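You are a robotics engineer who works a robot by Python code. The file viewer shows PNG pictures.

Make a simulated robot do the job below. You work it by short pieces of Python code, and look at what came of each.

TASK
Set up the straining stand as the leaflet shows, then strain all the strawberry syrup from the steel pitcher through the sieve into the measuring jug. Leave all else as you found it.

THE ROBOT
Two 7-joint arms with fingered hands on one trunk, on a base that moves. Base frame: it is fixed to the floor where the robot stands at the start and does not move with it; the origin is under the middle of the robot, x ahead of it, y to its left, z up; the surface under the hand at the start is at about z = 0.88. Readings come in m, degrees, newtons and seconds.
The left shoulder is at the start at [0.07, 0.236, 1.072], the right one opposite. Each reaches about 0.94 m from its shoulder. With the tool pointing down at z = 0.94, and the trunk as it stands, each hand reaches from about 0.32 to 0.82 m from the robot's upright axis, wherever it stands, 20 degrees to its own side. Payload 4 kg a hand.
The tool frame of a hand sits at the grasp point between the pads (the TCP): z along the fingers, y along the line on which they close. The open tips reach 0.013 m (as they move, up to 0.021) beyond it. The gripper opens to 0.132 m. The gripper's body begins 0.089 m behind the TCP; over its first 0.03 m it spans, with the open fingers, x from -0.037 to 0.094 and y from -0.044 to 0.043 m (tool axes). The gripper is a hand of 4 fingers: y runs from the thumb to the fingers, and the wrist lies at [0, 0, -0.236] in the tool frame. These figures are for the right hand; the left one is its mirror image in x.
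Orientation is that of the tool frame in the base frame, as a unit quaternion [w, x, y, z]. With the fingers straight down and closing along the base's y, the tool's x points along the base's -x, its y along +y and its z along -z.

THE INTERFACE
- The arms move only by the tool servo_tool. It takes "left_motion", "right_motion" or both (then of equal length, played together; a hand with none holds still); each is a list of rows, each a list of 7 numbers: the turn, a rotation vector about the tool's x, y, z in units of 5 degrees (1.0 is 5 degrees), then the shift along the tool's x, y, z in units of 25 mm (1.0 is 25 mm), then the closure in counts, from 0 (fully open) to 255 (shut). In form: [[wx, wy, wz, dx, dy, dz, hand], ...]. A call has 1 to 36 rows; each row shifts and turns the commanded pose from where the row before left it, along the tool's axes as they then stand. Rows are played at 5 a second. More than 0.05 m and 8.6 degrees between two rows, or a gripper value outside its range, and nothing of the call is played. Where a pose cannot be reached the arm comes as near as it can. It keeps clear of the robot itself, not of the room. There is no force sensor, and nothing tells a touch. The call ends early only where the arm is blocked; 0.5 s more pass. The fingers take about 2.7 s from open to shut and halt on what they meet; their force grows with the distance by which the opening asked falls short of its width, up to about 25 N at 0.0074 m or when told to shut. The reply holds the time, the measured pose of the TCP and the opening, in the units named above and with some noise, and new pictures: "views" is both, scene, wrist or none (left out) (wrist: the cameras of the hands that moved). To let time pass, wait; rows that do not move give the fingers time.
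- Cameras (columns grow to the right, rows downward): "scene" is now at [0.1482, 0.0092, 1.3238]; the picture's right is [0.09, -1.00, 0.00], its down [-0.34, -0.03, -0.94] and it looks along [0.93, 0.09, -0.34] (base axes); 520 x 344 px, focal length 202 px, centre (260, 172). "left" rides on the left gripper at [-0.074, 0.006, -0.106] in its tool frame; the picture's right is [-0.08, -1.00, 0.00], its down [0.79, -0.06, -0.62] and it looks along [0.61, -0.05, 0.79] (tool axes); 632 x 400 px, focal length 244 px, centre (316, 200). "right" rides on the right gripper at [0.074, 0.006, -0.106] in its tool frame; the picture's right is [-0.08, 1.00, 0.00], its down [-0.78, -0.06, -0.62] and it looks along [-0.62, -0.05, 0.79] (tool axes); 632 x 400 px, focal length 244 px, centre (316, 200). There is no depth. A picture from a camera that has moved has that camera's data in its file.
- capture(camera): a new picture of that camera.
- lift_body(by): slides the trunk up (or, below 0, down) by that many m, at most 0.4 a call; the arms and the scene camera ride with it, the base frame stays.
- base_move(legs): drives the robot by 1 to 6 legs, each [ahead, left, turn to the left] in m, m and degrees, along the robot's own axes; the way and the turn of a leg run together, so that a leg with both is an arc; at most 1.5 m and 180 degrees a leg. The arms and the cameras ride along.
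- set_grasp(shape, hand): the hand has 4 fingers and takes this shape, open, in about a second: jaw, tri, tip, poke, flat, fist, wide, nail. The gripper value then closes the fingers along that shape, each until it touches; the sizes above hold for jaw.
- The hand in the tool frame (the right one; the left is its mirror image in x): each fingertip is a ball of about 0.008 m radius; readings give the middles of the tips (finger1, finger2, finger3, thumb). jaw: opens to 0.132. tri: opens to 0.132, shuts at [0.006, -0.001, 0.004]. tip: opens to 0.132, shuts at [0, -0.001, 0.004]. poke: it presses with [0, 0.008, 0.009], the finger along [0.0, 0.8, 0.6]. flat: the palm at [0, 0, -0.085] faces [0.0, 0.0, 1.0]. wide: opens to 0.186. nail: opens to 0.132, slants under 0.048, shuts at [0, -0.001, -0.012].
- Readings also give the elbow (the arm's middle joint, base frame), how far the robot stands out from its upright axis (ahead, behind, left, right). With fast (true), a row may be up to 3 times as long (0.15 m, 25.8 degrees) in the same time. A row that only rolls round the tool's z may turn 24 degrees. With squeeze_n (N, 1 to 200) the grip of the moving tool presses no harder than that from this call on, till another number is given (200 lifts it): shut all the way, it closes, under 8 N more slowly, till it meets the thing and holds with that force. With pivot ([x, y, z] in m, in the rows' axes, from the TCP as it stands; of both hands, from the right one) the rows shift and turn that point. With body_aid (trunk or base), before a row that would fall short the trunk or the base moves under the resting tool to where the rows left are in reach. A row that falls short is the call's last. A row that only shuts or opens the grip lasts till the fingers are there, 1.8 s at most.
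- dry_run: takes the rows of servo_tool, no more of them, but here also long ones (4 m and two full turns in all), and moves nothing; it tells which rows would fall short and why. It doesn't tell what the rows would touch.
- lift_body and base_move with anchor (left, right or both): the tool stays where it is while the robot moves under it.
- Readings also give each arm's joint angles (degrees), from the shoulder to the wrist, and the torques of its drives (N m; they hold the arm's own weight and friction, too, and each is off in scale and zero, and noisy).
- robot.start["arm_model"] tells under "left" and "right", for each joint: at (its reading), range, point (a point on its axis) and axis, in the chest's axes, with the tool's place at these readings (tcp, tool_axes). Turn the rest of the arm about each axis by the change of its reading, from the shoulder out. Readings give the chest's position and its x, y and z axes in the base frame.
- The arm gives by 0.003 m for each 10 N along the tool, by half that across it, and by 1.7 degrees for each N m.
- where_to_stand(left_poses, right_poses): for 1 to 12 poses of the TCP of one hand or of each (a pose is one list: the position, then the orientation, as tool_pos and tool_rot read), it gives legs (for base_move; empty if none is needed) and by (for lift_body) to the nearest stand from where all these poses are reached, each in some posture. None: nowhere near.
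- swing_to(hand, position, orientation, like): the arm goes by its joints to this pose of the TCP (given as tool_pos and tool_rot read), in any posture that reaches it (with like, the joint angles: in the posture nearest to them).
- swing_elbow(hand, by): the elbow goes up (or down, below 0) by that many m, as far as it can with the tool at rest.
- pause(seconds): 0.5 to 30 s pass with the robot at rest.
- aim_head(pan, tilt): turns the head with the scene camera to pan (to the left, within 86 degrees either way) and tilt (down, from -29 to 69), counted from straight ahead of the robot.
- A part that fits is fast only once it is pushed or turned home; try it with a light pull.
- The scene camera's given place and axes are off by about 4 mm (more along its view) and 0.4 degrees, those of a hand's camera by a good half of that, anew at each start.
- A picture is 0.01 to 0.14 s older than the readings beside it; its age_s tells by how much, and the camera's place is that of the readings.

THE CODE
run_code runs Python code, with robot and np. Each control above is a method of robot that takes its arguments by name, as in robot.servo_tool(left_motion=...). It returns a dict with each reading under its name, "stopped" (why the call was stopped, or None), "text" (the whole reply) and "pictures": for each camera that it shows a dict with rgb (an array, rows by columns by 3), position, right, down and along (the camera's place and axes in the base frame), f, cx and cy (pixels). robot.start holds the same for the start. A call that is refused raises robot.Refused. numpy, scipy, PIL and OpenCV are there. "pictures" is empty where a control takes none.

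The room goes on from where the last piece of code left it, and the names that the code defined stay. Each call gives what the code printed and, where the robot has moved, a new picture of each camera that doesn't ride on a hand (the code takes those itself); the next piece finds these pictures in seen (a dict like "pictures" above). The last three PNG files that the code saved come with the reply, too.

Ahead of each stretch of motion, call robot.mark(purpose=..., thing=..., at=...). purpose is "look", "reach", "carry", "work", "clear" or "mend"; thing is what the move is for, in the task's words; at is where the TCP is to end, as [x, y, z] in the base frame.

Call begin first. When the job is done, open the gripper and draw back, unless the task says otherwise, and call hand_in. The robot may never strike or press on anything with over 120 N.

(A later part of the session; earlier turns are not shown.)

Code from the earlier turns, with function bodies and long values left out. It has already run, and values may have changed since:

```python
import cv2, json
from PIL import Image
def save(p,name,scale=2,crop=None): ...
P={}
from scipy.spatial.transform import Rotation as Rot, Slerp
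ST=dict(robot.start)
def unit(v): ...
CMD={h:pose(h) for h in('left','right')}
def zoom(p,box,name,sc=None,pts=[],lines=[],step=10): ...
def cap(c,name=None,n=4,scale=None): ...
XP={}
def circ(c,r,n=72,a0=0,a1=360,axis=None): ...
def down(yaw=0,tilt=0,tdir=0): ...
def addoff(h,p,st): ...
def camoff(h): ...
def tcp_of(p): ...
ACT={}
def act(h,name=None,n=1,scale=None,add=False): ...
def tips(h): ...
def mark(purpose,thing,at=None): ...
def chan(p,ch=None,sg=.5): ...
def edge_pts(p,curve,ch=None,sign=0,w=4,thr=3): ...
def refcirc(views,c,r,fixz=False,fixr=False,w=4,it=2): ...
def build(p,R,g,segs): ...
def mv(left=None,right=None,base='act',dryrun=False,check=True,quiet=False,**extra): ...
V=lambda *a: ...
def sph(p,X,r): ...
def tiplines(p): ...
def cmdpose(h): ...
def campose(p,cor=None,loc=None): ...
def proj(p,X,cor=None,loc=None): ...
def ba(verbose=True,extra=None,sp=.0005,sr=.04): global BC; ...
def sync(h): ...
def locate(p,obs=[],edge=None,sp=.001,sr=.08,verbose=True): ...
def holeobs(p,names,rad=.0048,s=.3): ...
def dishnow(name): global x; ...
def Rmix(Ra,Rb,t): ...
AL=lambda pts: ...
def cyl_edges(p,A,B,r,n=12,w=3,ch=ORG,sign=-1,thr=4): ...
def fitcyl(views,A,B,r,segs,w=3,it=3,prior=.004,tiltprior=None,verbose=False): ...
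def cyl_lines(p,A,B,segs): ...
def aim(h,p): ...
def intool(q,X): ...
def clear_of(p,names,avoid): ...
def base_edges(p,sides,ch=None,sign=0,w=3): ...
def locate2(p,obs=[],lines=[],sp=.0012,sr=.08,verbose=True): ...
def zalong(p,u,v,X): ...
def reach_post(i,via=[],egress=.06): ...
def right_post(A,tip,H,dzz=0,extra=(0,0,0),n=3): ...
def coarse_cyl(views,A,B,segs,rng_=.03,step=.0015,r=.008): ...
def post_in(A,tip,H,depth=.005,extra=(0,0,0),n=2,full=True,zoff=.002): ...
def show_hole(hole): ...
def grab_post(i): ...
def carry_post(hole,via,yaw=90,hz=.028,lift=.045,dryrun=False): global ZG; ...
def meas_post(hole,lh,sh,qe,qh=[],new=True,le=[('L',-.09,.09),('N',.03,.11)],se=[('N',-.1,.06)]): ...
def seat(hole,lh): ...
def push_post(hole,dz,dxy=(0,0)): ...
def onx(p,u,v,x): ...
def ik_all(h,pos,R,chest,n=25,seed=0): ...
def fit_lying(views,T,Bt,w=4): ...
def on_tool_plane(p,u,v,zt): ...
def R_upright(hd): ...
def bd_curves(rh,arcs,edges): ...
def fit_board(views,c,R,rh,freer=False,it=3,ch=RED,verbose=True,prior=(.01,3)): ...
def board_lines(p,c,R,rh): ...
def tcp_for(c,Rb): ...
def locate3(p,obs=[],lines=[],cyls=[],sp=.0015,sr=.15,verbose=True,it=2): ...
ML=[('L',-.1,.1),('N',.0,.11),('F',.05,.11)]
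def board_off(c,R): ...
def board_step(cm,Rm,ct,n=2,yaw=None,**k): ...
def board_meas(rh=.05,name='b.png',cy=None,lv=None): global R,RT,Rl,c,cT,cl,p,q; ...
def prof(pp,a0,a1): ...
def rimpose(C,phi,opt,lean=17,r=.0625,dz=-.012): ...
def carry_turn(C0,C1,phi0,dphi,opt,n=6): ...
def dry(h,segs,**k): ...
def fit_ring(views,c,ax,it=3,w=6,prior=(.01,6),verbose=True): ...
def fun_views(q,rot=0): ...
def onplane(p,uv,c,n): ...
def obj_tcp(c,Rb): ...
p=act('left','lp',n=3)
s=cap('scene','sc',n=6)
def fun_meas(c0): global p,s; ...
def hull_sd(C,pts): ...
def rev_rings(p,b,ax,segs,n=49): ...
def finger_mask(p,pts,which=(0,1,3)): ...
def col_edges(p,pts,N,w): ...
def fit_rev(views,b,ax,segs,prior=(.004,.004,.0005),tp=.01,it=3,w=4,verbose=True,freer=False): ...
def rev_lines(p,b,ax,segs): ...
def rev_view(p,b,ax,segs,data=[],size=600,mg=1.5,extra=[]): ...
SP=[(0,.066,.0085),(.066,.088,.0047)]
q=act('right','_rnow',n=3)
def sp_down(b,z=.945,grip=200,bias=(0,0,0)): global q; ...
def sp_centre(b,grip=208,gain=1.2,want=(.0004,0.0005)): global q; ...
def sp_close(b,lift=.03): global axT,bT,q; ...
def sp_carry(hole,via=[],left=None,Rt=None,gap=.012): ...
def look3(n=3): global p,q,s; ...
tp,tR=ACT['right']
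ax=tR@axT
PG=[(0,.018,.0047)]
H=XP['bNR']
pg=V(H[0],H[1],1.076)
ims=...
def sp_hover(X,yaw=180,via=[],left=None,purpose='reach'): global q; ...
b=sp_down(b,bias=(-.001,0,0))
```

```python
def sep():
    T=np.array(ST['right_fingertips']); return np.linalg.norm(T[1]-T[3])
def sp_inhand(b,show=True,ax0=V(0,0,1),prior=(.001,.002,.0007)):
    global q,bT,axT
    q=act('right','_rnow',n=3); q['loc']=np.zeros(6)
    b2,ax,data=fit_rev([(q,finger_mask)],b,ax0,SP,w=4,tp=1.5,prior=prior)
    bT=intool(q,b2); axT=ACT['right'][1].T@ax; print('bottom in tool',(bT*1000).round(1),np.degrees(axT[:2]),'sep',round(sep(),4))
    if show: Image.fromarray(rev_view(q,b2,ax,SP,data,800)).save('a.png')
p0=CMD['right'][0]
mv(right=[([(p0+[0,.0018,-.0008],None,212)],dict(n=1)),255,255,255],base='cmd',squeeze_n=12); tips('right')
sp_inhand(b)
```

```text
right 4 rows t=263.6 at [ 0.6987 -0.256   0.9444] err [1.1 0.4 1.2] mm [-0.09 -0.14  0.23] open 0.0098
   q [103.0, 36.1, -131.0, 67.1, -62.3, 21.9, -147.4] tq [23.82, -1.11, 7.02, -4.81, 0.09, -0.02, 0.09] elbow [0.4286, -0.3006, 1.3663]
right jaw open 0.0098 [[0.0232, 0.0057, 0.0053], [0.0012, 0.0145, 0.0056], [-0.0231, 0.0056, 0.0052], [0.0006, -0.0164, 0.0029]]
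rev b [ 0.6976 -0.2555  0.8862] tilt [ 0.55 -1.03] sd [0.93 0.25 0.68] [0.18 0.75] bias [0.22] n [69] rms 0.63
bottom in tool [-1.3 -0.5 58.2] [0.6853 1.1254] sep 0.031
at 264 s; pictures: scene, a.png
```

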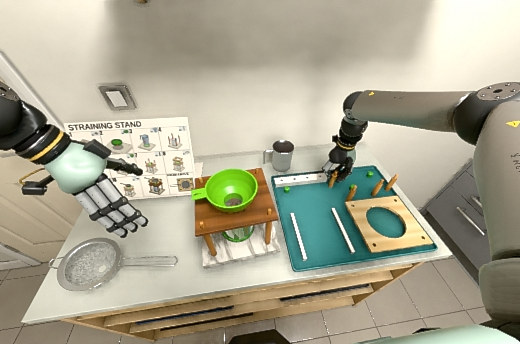

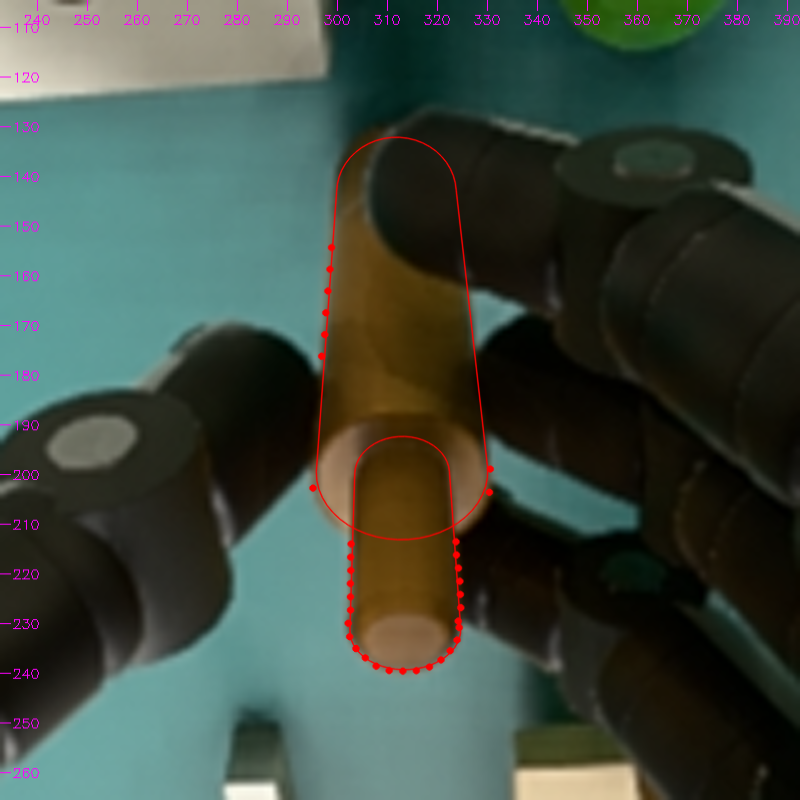

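```python
def sp_lift():
    p0=CMD['right'][0]; mark('carry','short post',p0+[0,0,.024])
    mv(right=[([(p0+[0,0,.024],)],dict(n=3,ease=False))],base='cmd'); tips('right')
    tp,tR=ACT['right']; sp_inhand(tp+tR@bT,ax0=tR@axT)
    return .027<sep()<.0345 and abs(bT[2]-.058)<.003
ok=sp_lift(); print(ok)
```

```text
right 3 rows t=264.6 at [ 0.6973 -0.2574  0.9676] err [-0.3 -1.   0.4] mm [-0.11 -0.22  0.29] open 0.0075
   q [105.6, 36.6, -130.8, 68.2, -64.5, 22.6, -147.7] tq [24.22, -1.87, 6.97, -4.97, 0.04, 0.08, 0.1] elbow [0.4235, -0.3028, 1.3765]
right jaw open 0.0075 [[0.0236, 0.0015, 0.0031], [0.0006, 0.0168, 0.0068], [-0.0232, 0.0004, 0.0031], [0.0001, -0.0132, 0.002]]
rev b [ 0.6963 -0.2543  0.9094] tilt [ 0.57 -3.11] sd [0.9  0.33 0.69] [0.25 0.74] bias [-1.04] n [13] rms 1.65
bottom in tool [-1.2 -3.2 58.2] [0.7733 3.2225] sep 0.0304
True
at 265 s; pictures: scene, a.png
```

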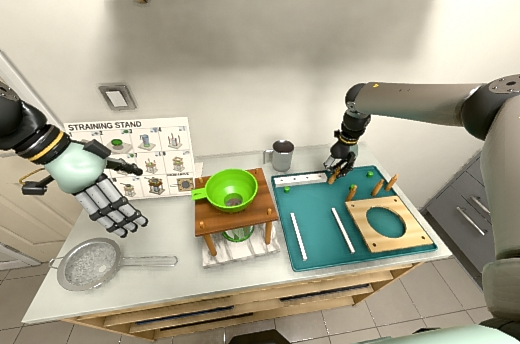

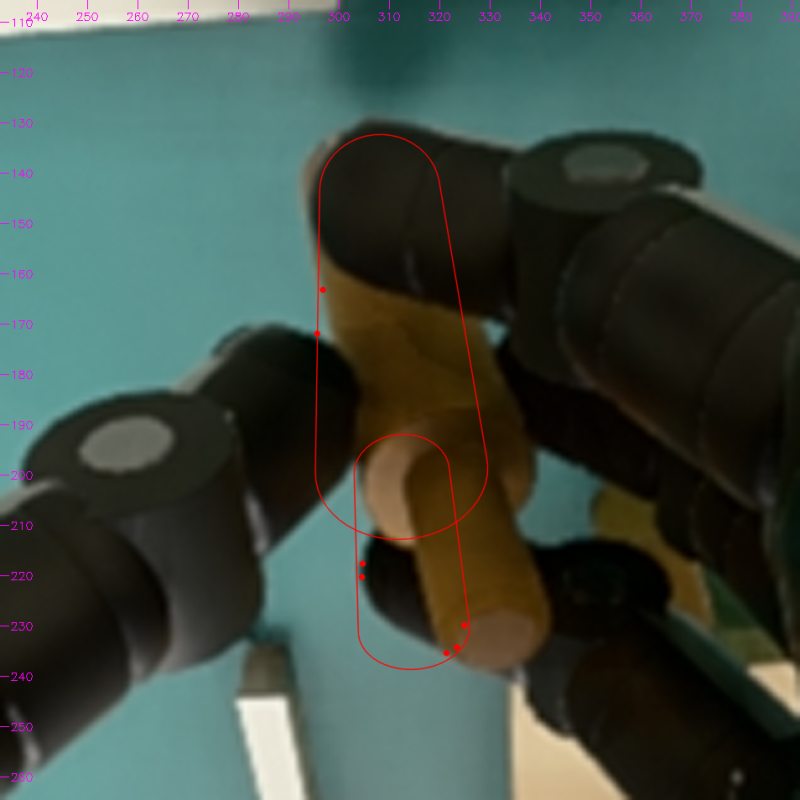

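```python
def sp_guess():
    T=np.array(ST['right_fingertips']); m=(T[1]+T[3])/2; d=T[1]-T[3]; a=unit(V(0,d[2],-d[1])); m[0]=0
    return m-a*.0535,a
def sp_inhand(show=True,guess=None,new=True):
    global q,bT,axT
    if new: q=act('right','_rnow',n=3); q['loc']=np.zeros(6)
    tp,tR=tcp_of(q); g,a=guess or sp_guess(); b=tp+tR@g; ax=tR@a
    top=b+ax*.053; S2=[(s[0]-.053,s[1]-.053,s[2]) for s in SP]
    t2,ax,data=fit_rev([(q,finger_mask)],top,ax,S2,w=6,it=4,tp=2,prior=(.0012,.002,.001))
    b2=t2-ax*.053; bT=intool(q,b2); axT=tR.T@ax; print('pinch in tool',(intool(q,t2)*1000).round(1),'bottom',(bT*1000).round(1),np.degrees(axT[:2]),'sep',round(sep(),4))
    if show: Image.fromarray(rev_view(q,b2,ax,SP,data,800)).save('a.png')
sp_inhand(); print(sp_guess())
```

```text
rev b [ 0.6973 -0.2607  0.9657] tilt [ 5.1  -8.15] sd [1.03 0.1  1.41] [0.2  0.95] bias [0.18] n [63] rms 0.51
pinch in tool [-0.   3.3  1.9] bottom [-4.9 -4.3 54.1] [5.2761 8.2762] sep 0.0304
(array([ 0.    , -0.0067,  0.0572]), array([ 0.    ,  0.158 , -0.9874]))
at 265 s; pictures: a.png
```

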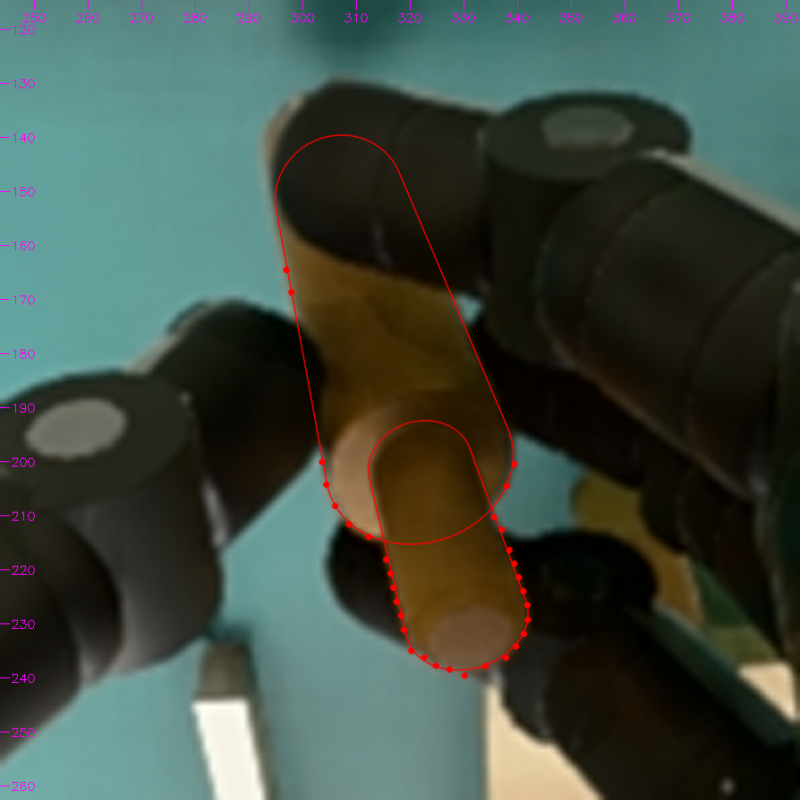

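```python
axT=unit(V(0,.143,-.99)); bT=V(-.0005,-.0047,.058)
def upright(Rb): return Rot.align_vectors([[0,0,1]],[Rb@axT])[0].as_matrix()@Rb
def sp_carry(hole,via=[],left=None,yaw=180,gap=.012):
    H=XP[hole]; Rt=upright(down(yaw)); p0=CMD['right'][0]
    tg=V(H[0],H[1],1.094+gap)-Rt@bT
    mark('carry','short post',tg)
    mv(right=[([(p0+[0,0,.07],)]+via+[(tg+[0,-.03,.018],Rt),(tg,Rt)],dict(v=.03,rad=.04))],left=left,base='cmd')
    robot.pause(seconds=.5)
sp_carry('bNR',via=[(V(.56,-.09,1.17),)])
look3(); tips('right'); sp_inhand(show=False,new=False)
tp,tR=ACT['right']; g,a=sp_guess(); b=tp+tR@g; ax=tR@a
ims=[rev_view(pp,b-ax*.03,ax,[(0,.11,.0001)],size=620,mg=1.2,extra=rev_lines(pp,b,ax,SP)+rev_lines(pp,pg,V(0,0,1),PG)) for pp in(q,p,s)]
Image.fromarray(np.hstack(ims)).save('a.png')
```

```text
right 18 rows t=269.3 at [0.4852 0.0468 1.1643] err [ 2.1 -2.3  0.2] mm [-0.01 -0.05  0.04] open 0.0061
   q [136.8, 14.5, -113.8, 116.4, -69.6, 36.7, -83.9] tq [16.97, 1.82, 6.62, -6.48, -0.12, -0.05, 0.1] elbow [0.3759, -0.1741, 1.5587]
right jaw open 0.0061 [[0.0227, -0.0006, 0.0025], [0.0005, 0.0159, 0.0054], [-0.0231, -0.0002, 0.0036], [-0.0001, -0.0141, 0.0032]]
rev b [0.4838 0.0445 1.1584] tilt [2.92 3.18] sd [0.86 0.15 1.06] [0.22 0.77] bias [0.59] n [58] rms 0.6
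pinch in tool [-1.5  2.1  4.8] bottom [-4.3 -2.6 57.5] [3.001 5.087] sep 0.0301
at 270 s; pictures: scene, a.png
```

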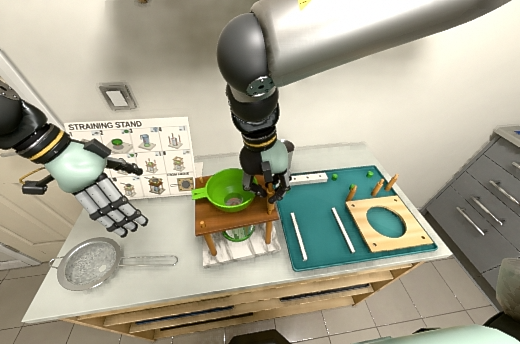

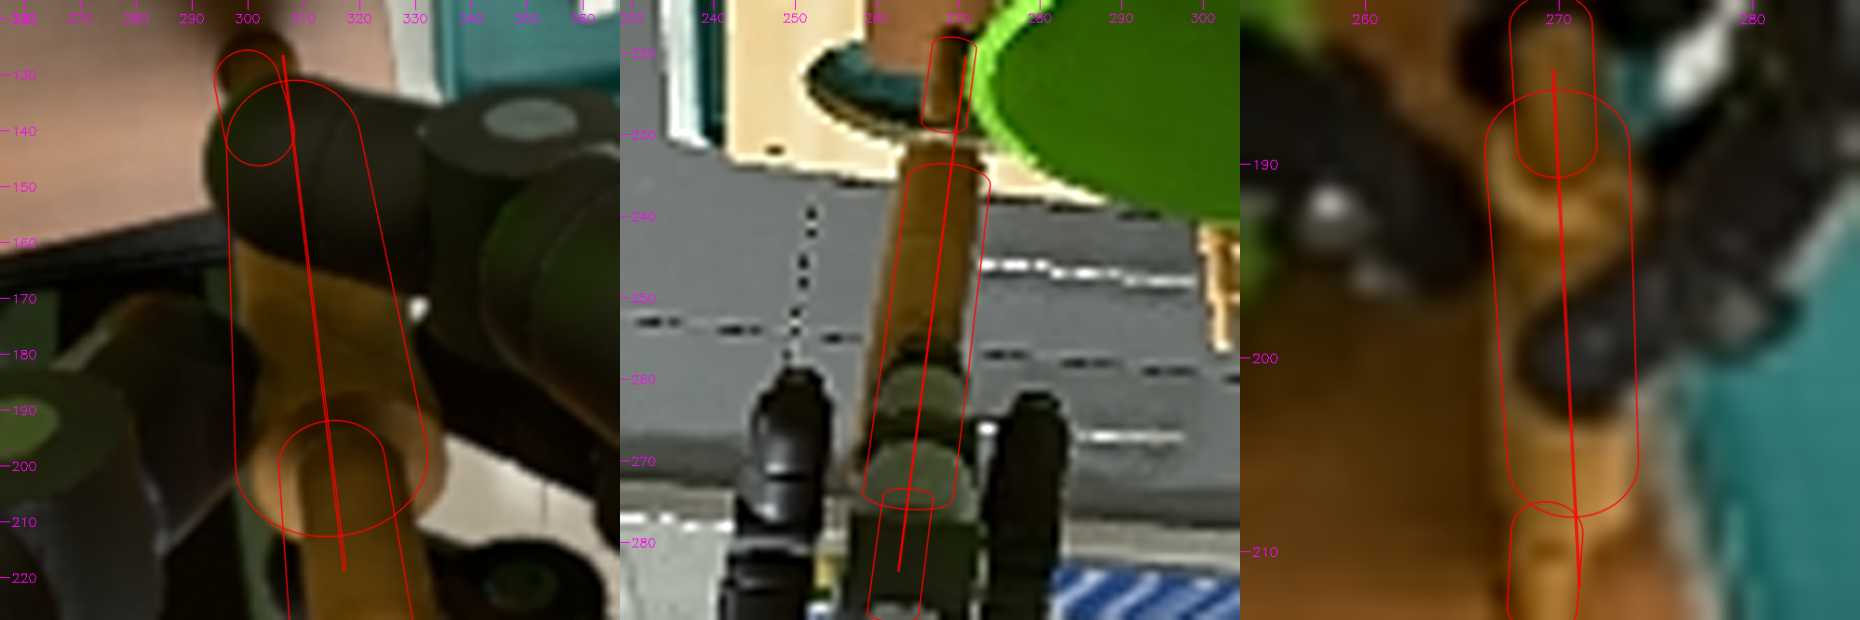

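```python
def mk_mask(which,extra=None):
    def f(p,pts):
        m=finger_mask(p,pts,which)
        return m if extra is None else m|extra(p,pts)
    return f
FUN=V(.5511,.1365,1.121)
def fun_mask(p,pts): return hull_sd(proj(p,np.r_[circ(FUN,.0695),circ(FUN-[0,0,.035],.058)]),pts)[0]<1.2
def above(z): 
    def f(p,pts,z=z):
        tp=tcp_of(P['_rnow'])[0]; u0=proj(p,tp+[0,0,z]); d=unit(proj(p,tp+[0,0,z+.01])-u0); return (pts-u0)@d>0
    return f
def loc_stand(p): 
    if p['cam']=='left': locate3(p,[],ML,[(XP['bFL'],.92,1.04,.0085),(XP['bNL'],.92,1.04,.0085)],sr=.05,sp=.001,verbose=False)
def sp_meas(hole,new=True,funhide=True):
    global q,p,s,bm,axm,pgm
    if new: look3(); tips('right')
    H=XP[hole]; loc_stand(p)
    tp,tR=tcp_of(q); g,a=sp_guess(); ax=tR@a; top=tp+tR@g+ax*.053
    S2=[(s_[0]-.053,s_[1]-.053,s_[2]) for s_ in SP]
    fm=(lambda p_,x:fun_mask(p_,x)) if funhide else (lambda p_,x:np.zeros(len(x),bool))
    views=[(q,mk_mask((0,1,3))),(p,lambda p_,x:above(-.012)(p_,x)|fm(p_,x)),(s,mk_mask((2,),above(.012)))]
    t2,axm,data=fit_rev(views,top,ax,S2,w=6,it=5,tp=3,prior=(.002,.002,.002)); bm=t2-axm*.053
    hide=lambda p_,x:(hull_sd(rev_rings(p_,bm,axm,SP)[0],x)[0]<1.2)|fm(p_,x)|(finger_mask(p_,x,(0,)) if p_['cam']=='right' else False)
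    pgm,_,d2=fit_rev([(q,hide),(p,hide),(s,hide)],V(H[0],H[1],1.076),V(0,0,1),PG,w=3,prior=(.001,.001,.0007))
    print('bottom-peg',((bm-pgm-[0,0,.018])*1000).round(1),'peg-model',((pgm-V(H[0],H[1],1.076))*1000).round(1),'tilt',np.degrees(axm[:2]).round(1))
    ims=[rev_view(pp,bm-axm*.03,axm,[(0,.11,.0001)],data+d2,size=620,mg=1.2,extra=rev_lines(pp,bm,axm,SP)+rev_lines(pp,pgm,V(0,0,1),PG)) for pp in(q,p,s)]
    Image.fromarray(np.hstack(ims)).save('a.png')
sp_meas('bNR',new=False)
```

```text
rev b [0.4834 0.0448 1.1558] tilt [-0.92  2.  ] sd [0.24 0.16 0.45] [0.3  0.45] bias [0.88 0.13 0.22] n [52, 54, 23] rms 1.04
rev b [0.4852 0.0448 1.0759] tilt [-0. -0.] sd [0.22 0.19 0.36] [0.01 0.01] bias [-0.    0.54 -0.12] n [13, 17, 9] rms 1.5
bottom-peg [-0.9 -1.8  9. ] peg-model [ 2.5 -0.7 -0.1] tilt [-0.9  2. ]
at 270 s; pictures: a.png
```

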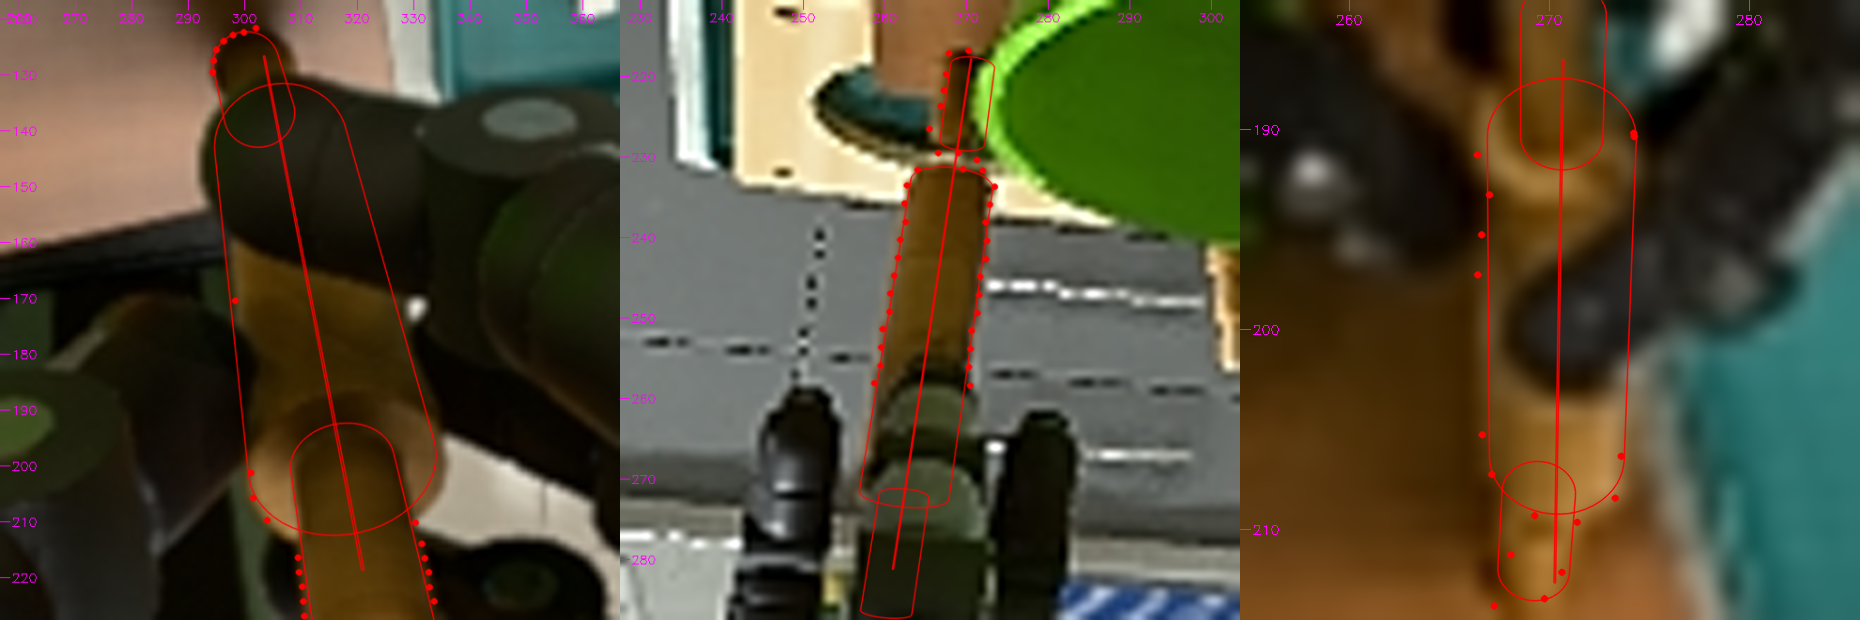

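```python
def sp_step(bm,axm,tgt,n=2,frac=1.,**k):
    Q=Rot.from_rotvec(Rot.align_vectors([[0,0,1]],[axm])[0].as_rotvec()*frac).as_matrix(); tp=ACT['right'][0]; d=np.array(tgt)+Q@(tp-bm)-tp
    print('shift',(d*1000).round(1)); p0,R0_=CMD['right']; mv(right=[([(p0+d,Q@R0_)],dict(n=n))],base='cmd',**k)
SP=[(0,.069,.0085),(.069,.090,.0048)]
def sp_guess():
    T=np.array(ST['right_fingertips']); m=(T[1]+T[3])/2; d=T[1]-T[3]; a=unit(V(0,d[2],-d[1])); m[0]=-.001; m[1]+=.001
    return m-a*.056,a
def sp_meas(hole,new=True,funhide=True,guess=None):
    global q,p,s,bm,axm,pgm
    if new: look3(); tips('right')
    H=XP[hole]; loc_stand(p)
    tp,tR=tcp_of(q); g,a=guess or sp_guess(); ax=tR@a; top=tp+tR@g+ax*.056
    S2=[(s_[0]-.056,s_[1]-.056,s_[2]) for s_ in SP]
    fm=(lambda p_,x:fun_mask(p_,x)) if funhide else (lambda p_,x:np.zeros(len(x),bool))
    views=[(q,mk_mask((0,1,3))),(p,lambda p_,x:above(-.012)(p_,x)|fm(p_,x)),(s,mk_mask((2,),above(.012)))]
    t2,axm,data=fit_rev(views,top,ax,S2,w=6,it=5,tp=3,prior=(.002,.002,.002)); bm=t2-axm*.056
    pgm=V(H[0],H[1],1.076)
    print('bottom-peg',((bm-pgm-[0,0,.018])*1000).round(1),'tilt',np.degrees(axm[:2]).round(1),'pinch in tool',(intool(q,t2)*1000).round(1))
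    ims=[rev_view(pp,bm-axm*.03,axm,[(0,.11,.0001)],data,size=620,mg=1.2,extra=rev_lines(pp,bm,axm,SP)+rev_lines(pp,pgm,V(0,0,1),PG)) for pp in(q,p,s)]
    im2=[]
    for pp,hw in((q,30),(p,14),(s,10)):
        c=proj(pp,pgm+[0,0,.018]); im2.append(cv2.resize(zoom(pp,(c[0]-hw,c[1]-hw*.7,c[0]+hw,c[1]+hw*.7),None,20),(620,434)))
    Image.fromarray(np.vstack([np.hstack(ims),np.hstack(im2)])).save('a.png')
mark('carry','short post',[H[0],H[1],1.137])
sp_step(bm,axm,V(H[0]+.001,H[1]-.0005,1.0965))
sp_meas('bNR')
```

```text
shift [ 0.3 -0.1 -6.2]
right 2 rows t=271.2 at [0.4829 0.049  1.1565] err [-0.5 -0.  -1.3] mm [-0.08 -0.08  0.08] open 0.0062
   q [135.5, 16.1, -113.6, 117.2, -68.3, 35.8, -83.5] tq [16.5, 1.19, 6.84, -6.48, -0.05, -0.02, 0.13] elbow [0.3827, -0.184, 1.5491]
right jaw open 0.0062 [[0.0227, -0.0006, 0.0025], [0.0005, 0.0159, 0.0054], [-0.0231, -0.0002, 0.0036], [-0.0001, -0.0141, 0.0032]]
rev b [0.4817 0.0467 1.1516] tilt [0.34 1.38] sd [0.23 0.13 0.39] [0.26 0.4 ] bias [0.54 0.1  0.2 ] n [59, 52, 26] rms 0.79
bottom-peg [-1.3 -0.1  1.6] tilt [0.3 1.4] pinch in tool [-1.2  1.7  5.2]
at 271 s; pictures: scene, a.png
```

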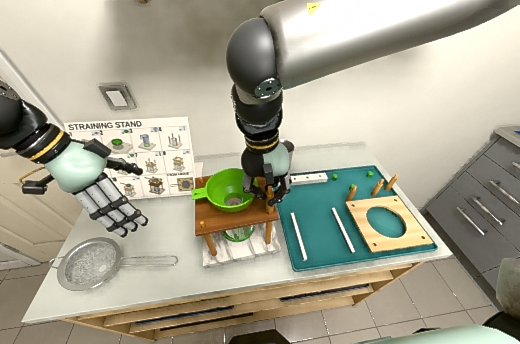

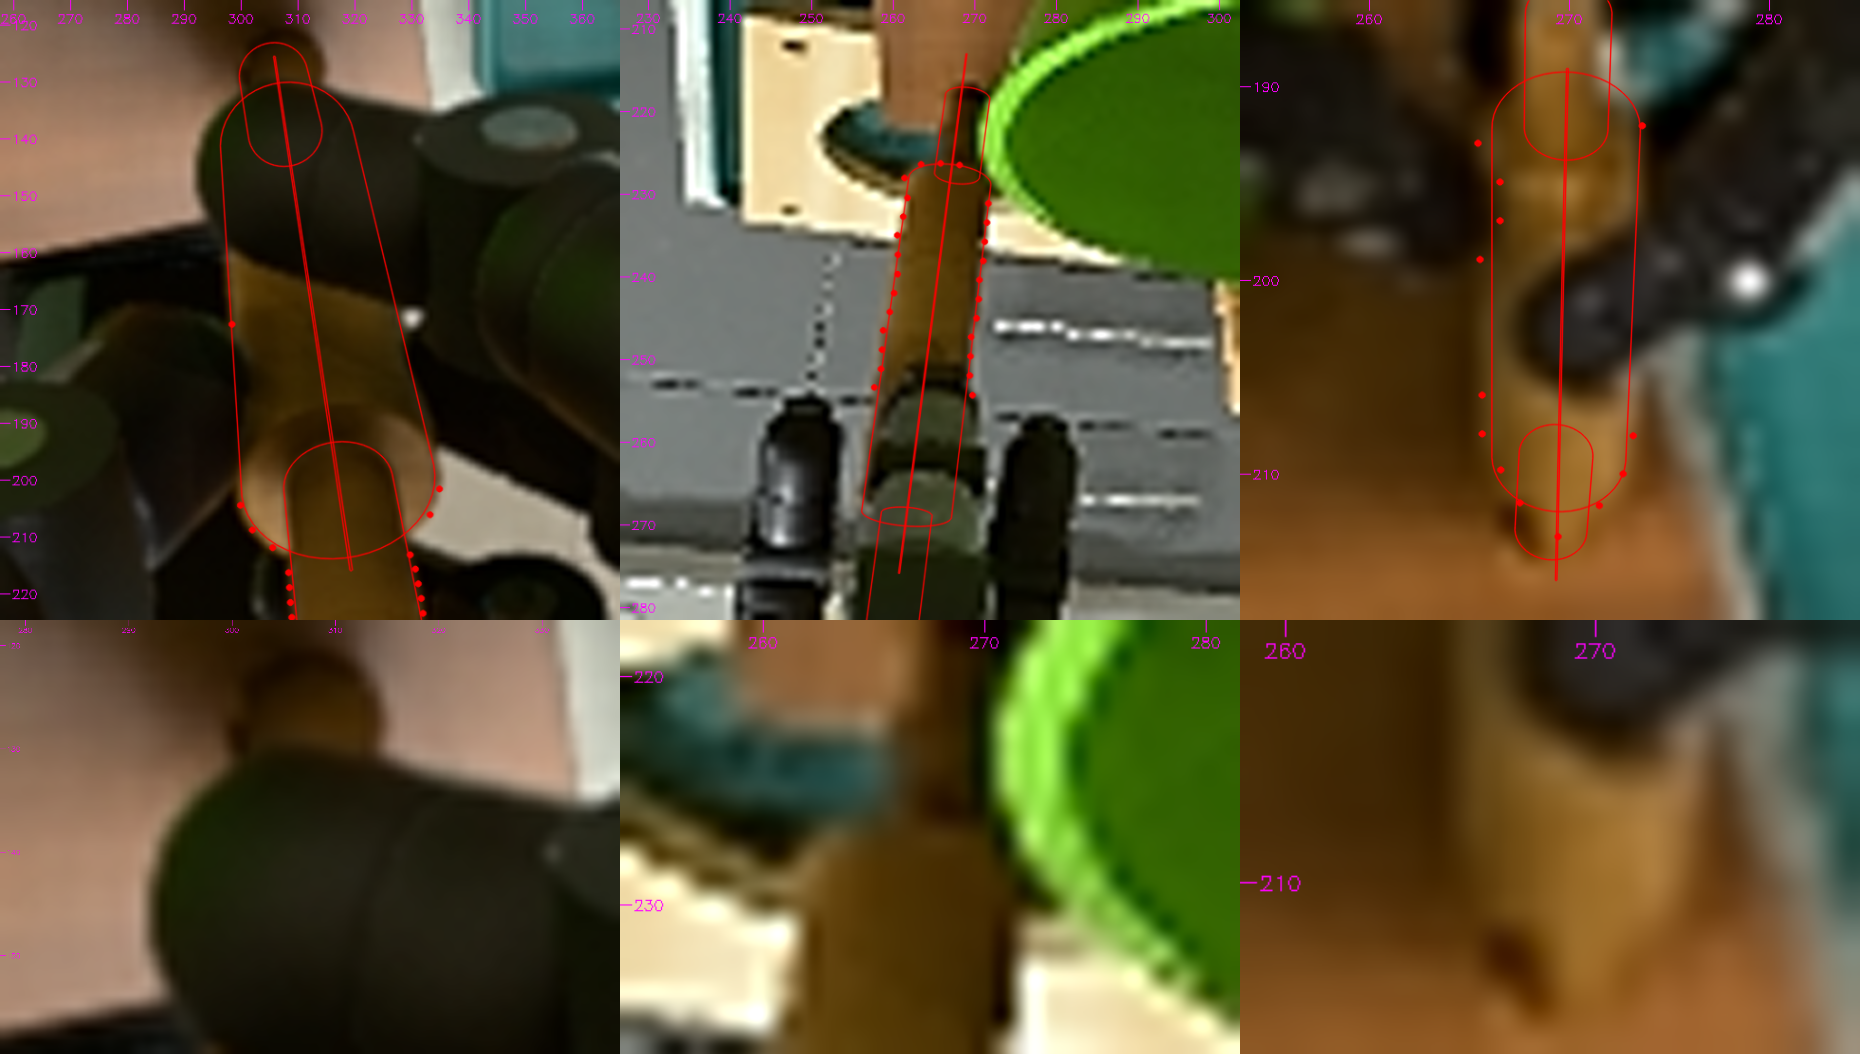

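```python
p0=CMD['right'][0]
mv(right=[([(p0+[.0014,-.0016,0],)],dict(n=1)),([(p0+[.0014,-.0016,-.006],)],dict(n=3,ease=False))],base='cmd')
sp_meas('bNR')
```

```text
right 4 rows t=272.9 at [0.4862 0.0457 1.1497] err [ 1.4 -1.7 -2.1] mm [ 0.09 -0.2   0.04] open 0.0061
   q [134.9, 16.4, -114.2, 117.3, -68.1, 34.9, -83.8] tq [17.01, 1.79, 6.51, -6.66, -0.23, 0.07, 0.02] elbow [0.3843, -0.185, 1.5491]
right jaw open 0.0061 [[0.0227, -0.0006, 0.0025], [0.0005, 0.0159, 0.0054], [-0.0231, -0.0002, 0.0036], [-0.0001, -0.0141, 0.0032]]
rev b [0.4846 0.0435 1.1449] tilt [ 1.98 -0.27] sd [0.32 0.1  0.55] [0.19 0.5 ] bias [0.53 0.19 0.04] n [62, 47, 23] rms 0.91
bottom-peg [ 0.  -1.7 -5. ] tilt [ 2.  -0.3] pinch in tool [-1.6  1.7  5. ]
at 273 s; pictures: scene, a.png
```

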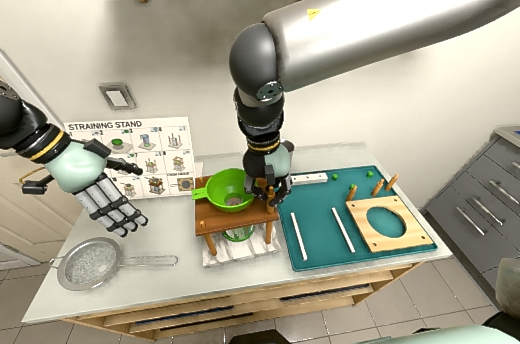

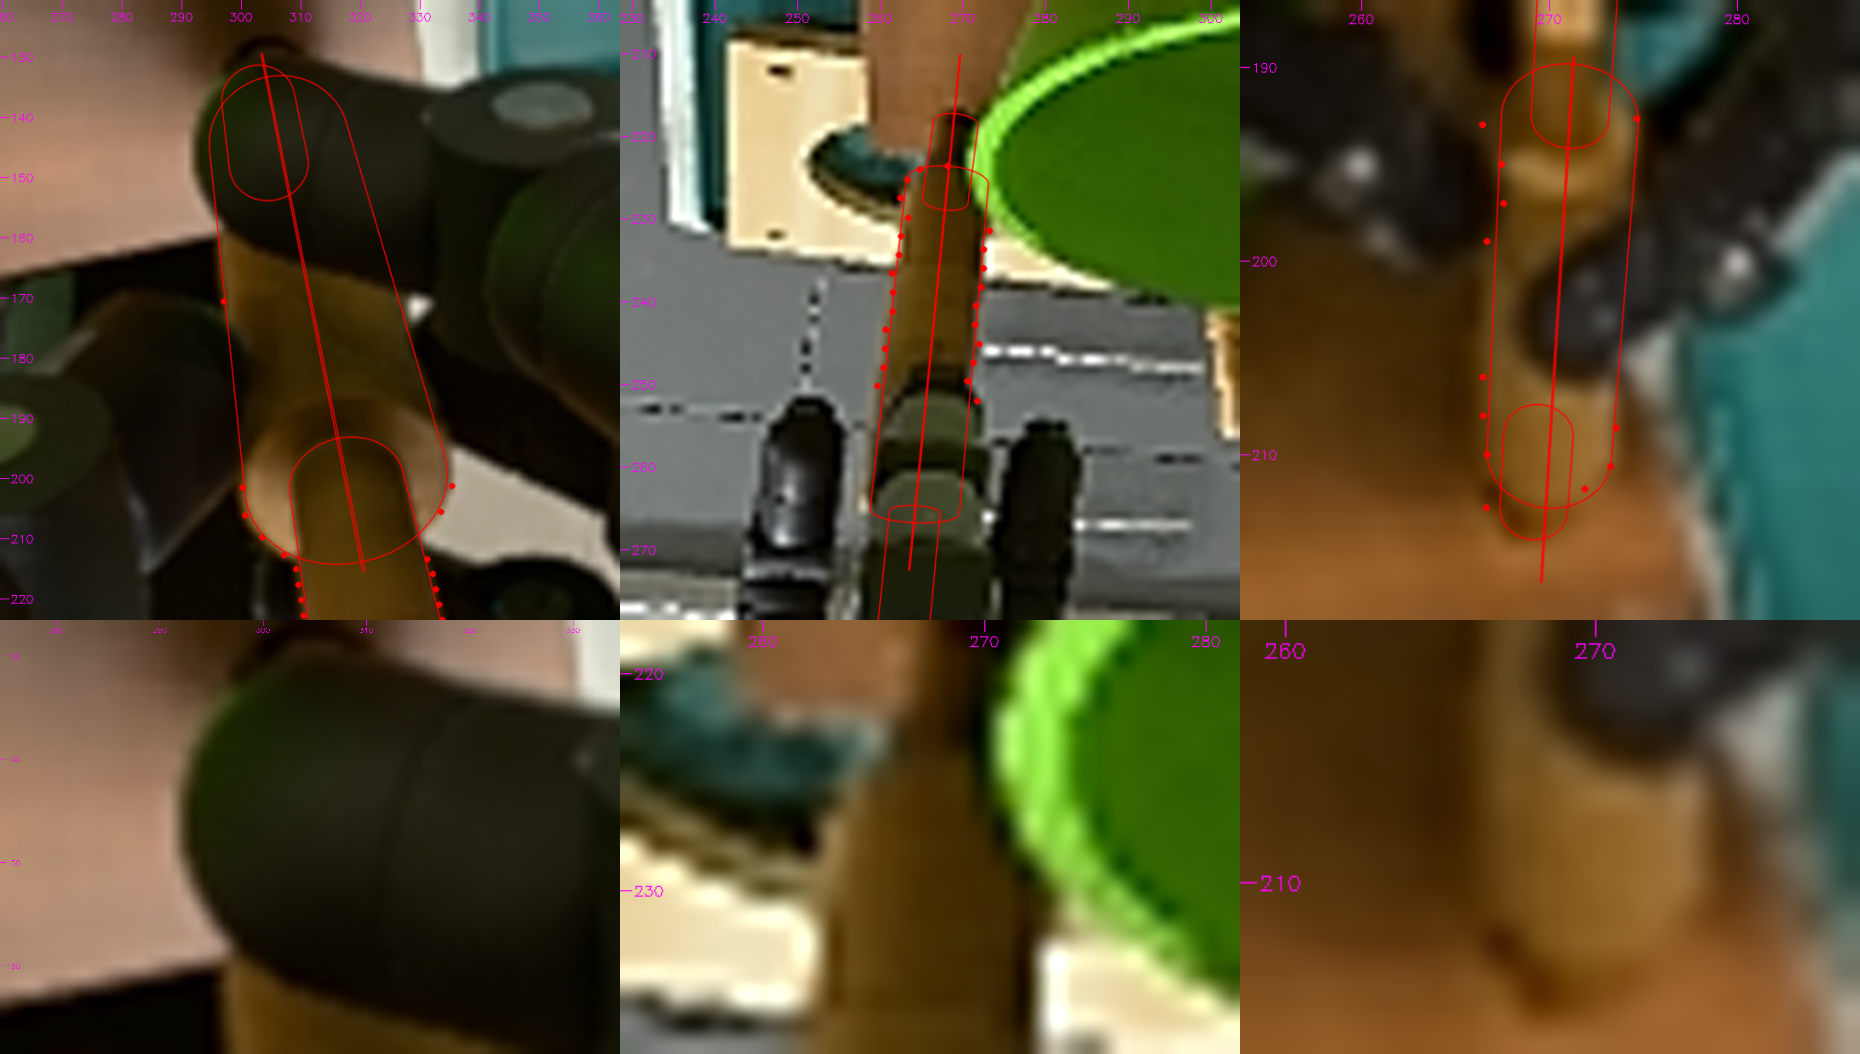

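```python
def sp_push(dz,dxy=(0,0)):
    p0=CMD['right'][0]; mark('work','short post',ACT['right'][0]+[0,0,-dz+.005])
    mv(right=[([(p0+[dxy[0],dxy[1],-.006],),(p0+[dxy[0],dxy[1],-dz],)],dict(n=5,ease=False)),255],base='cmd',squeeze_n=15)
sp_push(.0195,(-.0013,0))
sp_meas('bNR')
```

```text
right 6 rows t=274.2 at [0.4856 0.046  1.1357] err [ 2.1 -1.5  3.3] mm [-0.02 -0.4   0.11] open 0.0052
   q [133.1, 16.3, -114.7, 118.1, -67.4, 32.6, -82.8] tq [13.72, 0.63, 4.58, -3.71, 0.08, 0.11, 0.17] elbow [0.3903, -0.1865, 1.5447]
right jaw open 0.0052 [[0.0231, -0.0017, 0.0015], [0.0004, 0.016, 0.0054], [-0.0229, -0.0015, 0.0021], [-0.0001, -0.0141, 0.0032]]
rev b [0.4837 0.0433 1.1315] tilt [ 1.39 -0.35] sd [0.24 0.11 0.42] [0.21 0.46] bias [ 0.63  0.04 -0.02] n [61, 42, 22] rms 1.03
bottom-peg [ -0.3  -1.8 -18.5] tilt [ 1.4 -0.3] pinch in tool [-1.9  2.1  4.5]
at 274 s; pictures: scene, a.png
```

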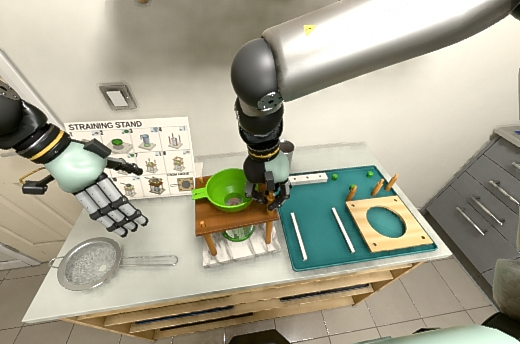

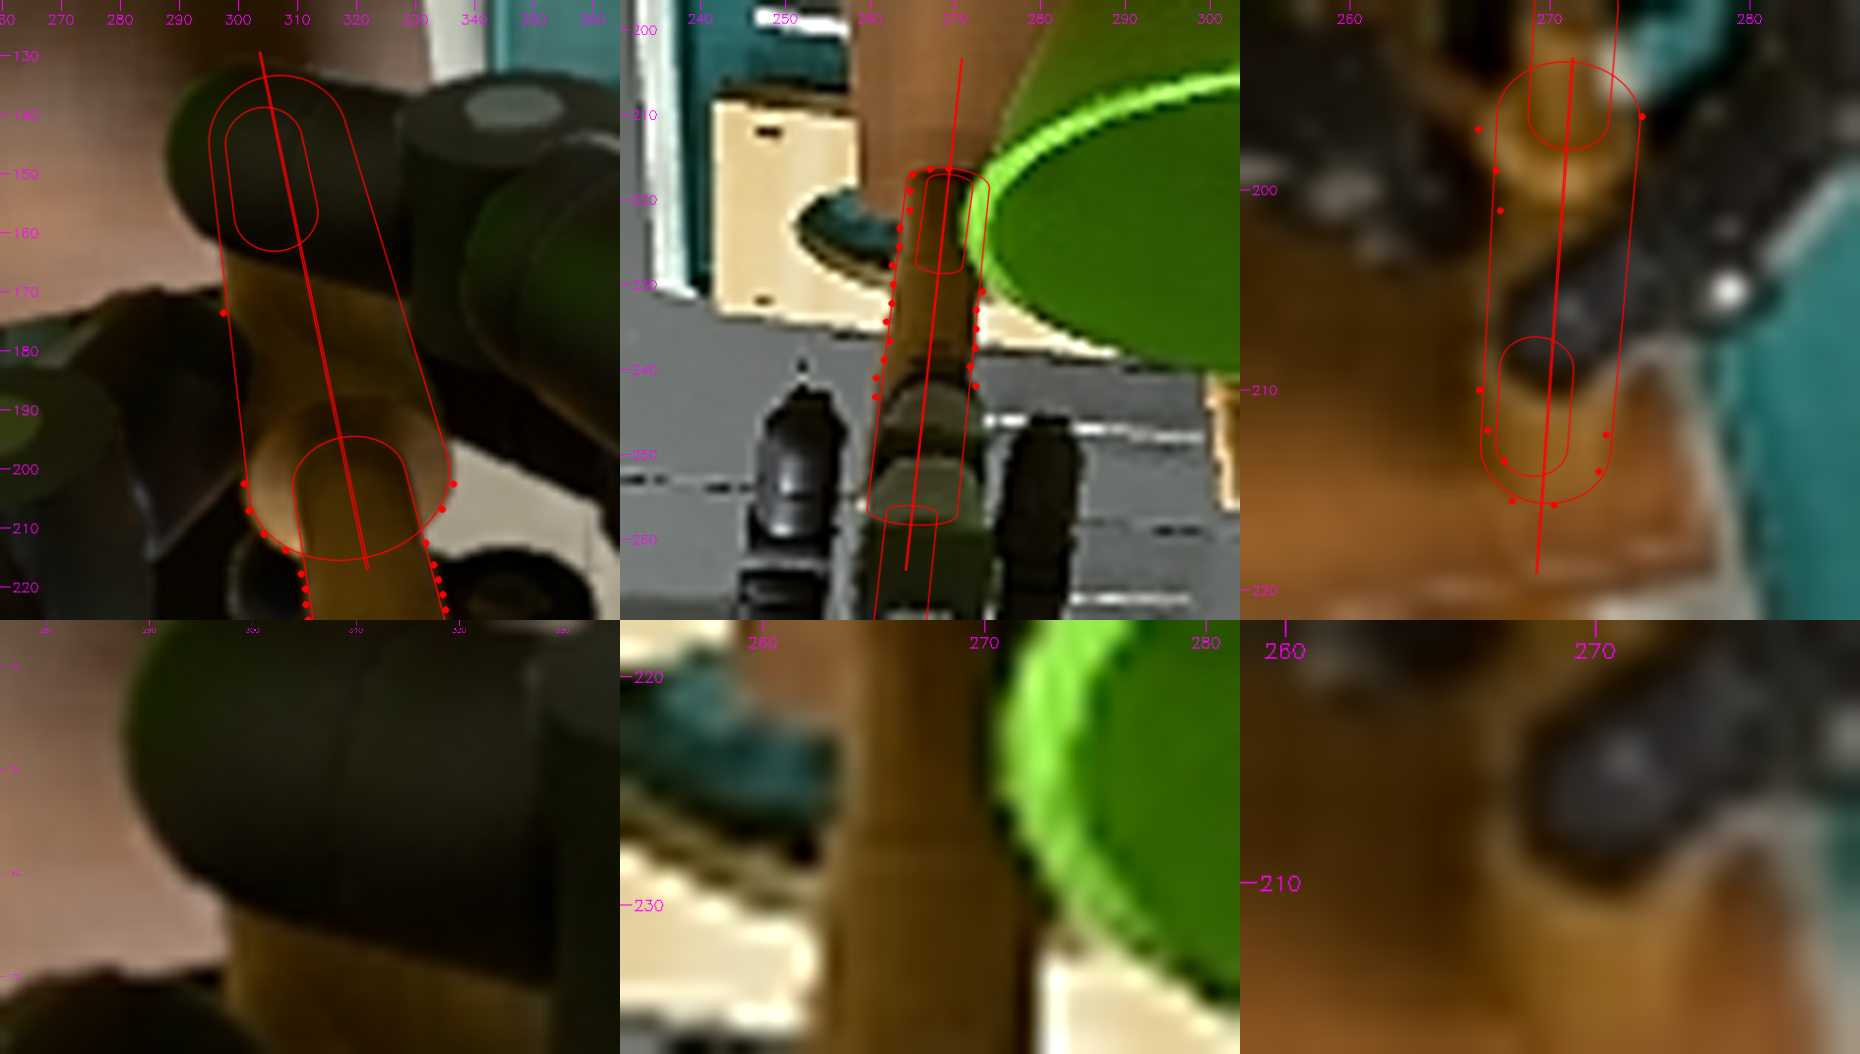

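```python
def sp_test(hole,press=.002,pull=.0085):
    p0=CMD['right'][0]
    mv(right=[([(p0+[0,0,-press],)],dict(n=1)),([(p0+[0,0,-press+pull],)],dict(n=2,ease=False))],base='cmd')
    sp_meas(hole)
sp_test('bNR')
```

```text
right 3 rows t=275.2 at [0.4842 0.0455 1.1374] err [ 0.6 -1.9 -1.5] mm [-0.   -0.18  0.04] open 0.0044
   q [133.4, 16.4, -114.3, 118.3, -67.6, 33.0, -82.7] tq [17.22, 1.38, 6.69, -6.02, -0.15, 0.07, 0.08] elbow [0.3924, -0.1833, 1.5415]
right jaw open 0.0044 [[0.0231, -0.0017, 0.0015], [0.0002, 0.0138, 0.0046], [-0.0229, -0.0015, 0.0021], [-0.0006, -0.013, 0.0033]]
rev b [0.4819 0.0445 1.1326] tilt [-1.34  3.03] sd [0.35 0.13 0.68] [0.22 0.8 ] bias [-0.52  0.18 -0.86] n [16, 39, 20] rms 1.74
bottom-peg [  0.6  -4.  -17.3] tilt [-1.3  3. ] pinch in tool [-2.2  0.5  4.9]
at 275 s; pictures: scene, a.png
```

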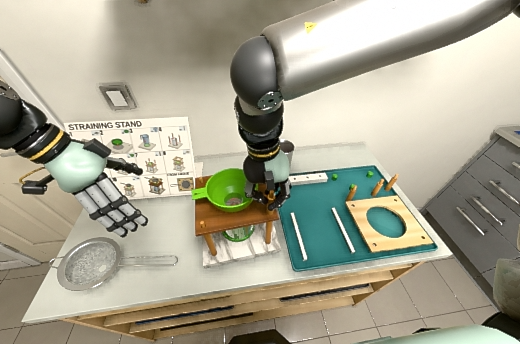

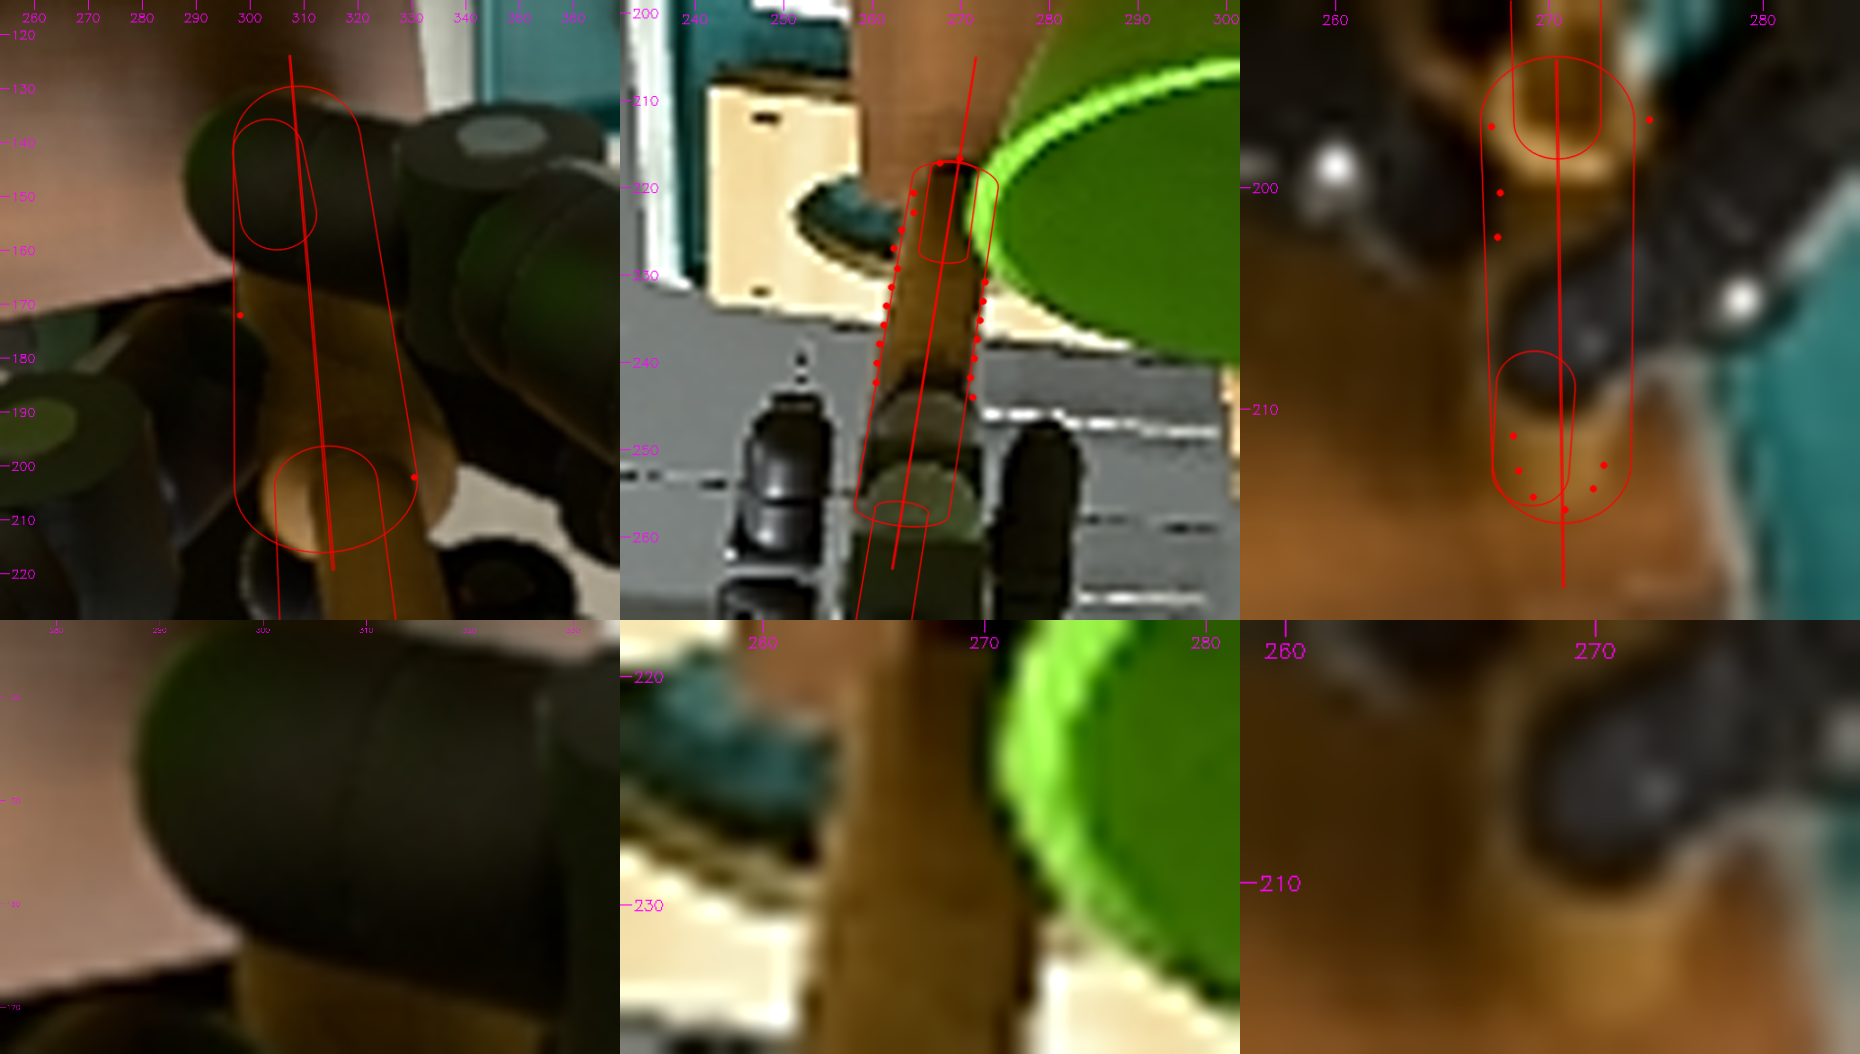

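```python
look3(5); loc_stand(p); tips('right')
pg=V(H[0],H[1],1.076); Z1=V(0,0,1); ims=[]
for pp in(q,p,s):
    ims.append(rev_view(pp,pg,Z1,SP,size=620,mg=1.25))
im2=[]
for pp in(q,p,s):
    C=np.concatenate(rev_rings(pp,pg,Z1,SP)); c=(C.max(0)+C.min(0))/2; hw=max(12,(C.max(0)-C.min(0)).max()/2*1.25)
    im=zoom(pp,(c[0]-hw,c[1]-hw,c[0]+hw,c[1]+hw),None,14); im=(255*(im/255.)**.6).astype(np.uint8); im2.append(cv2.resize(im,(620,620)))
Image.fromarray(np.vstack([np.hstack(ims),np.hstack(im2)])).save('a.png')
```

```text
right jaw open 0.0044 [[0.0231, -0.0017, 0.0015], [0.0002, 0.0138, 0.0046], [-0.0229, -0.0015, 0.0021], [-0.0006, -0.013, 0.0033]]
at 275 s; pictures: a.png
```

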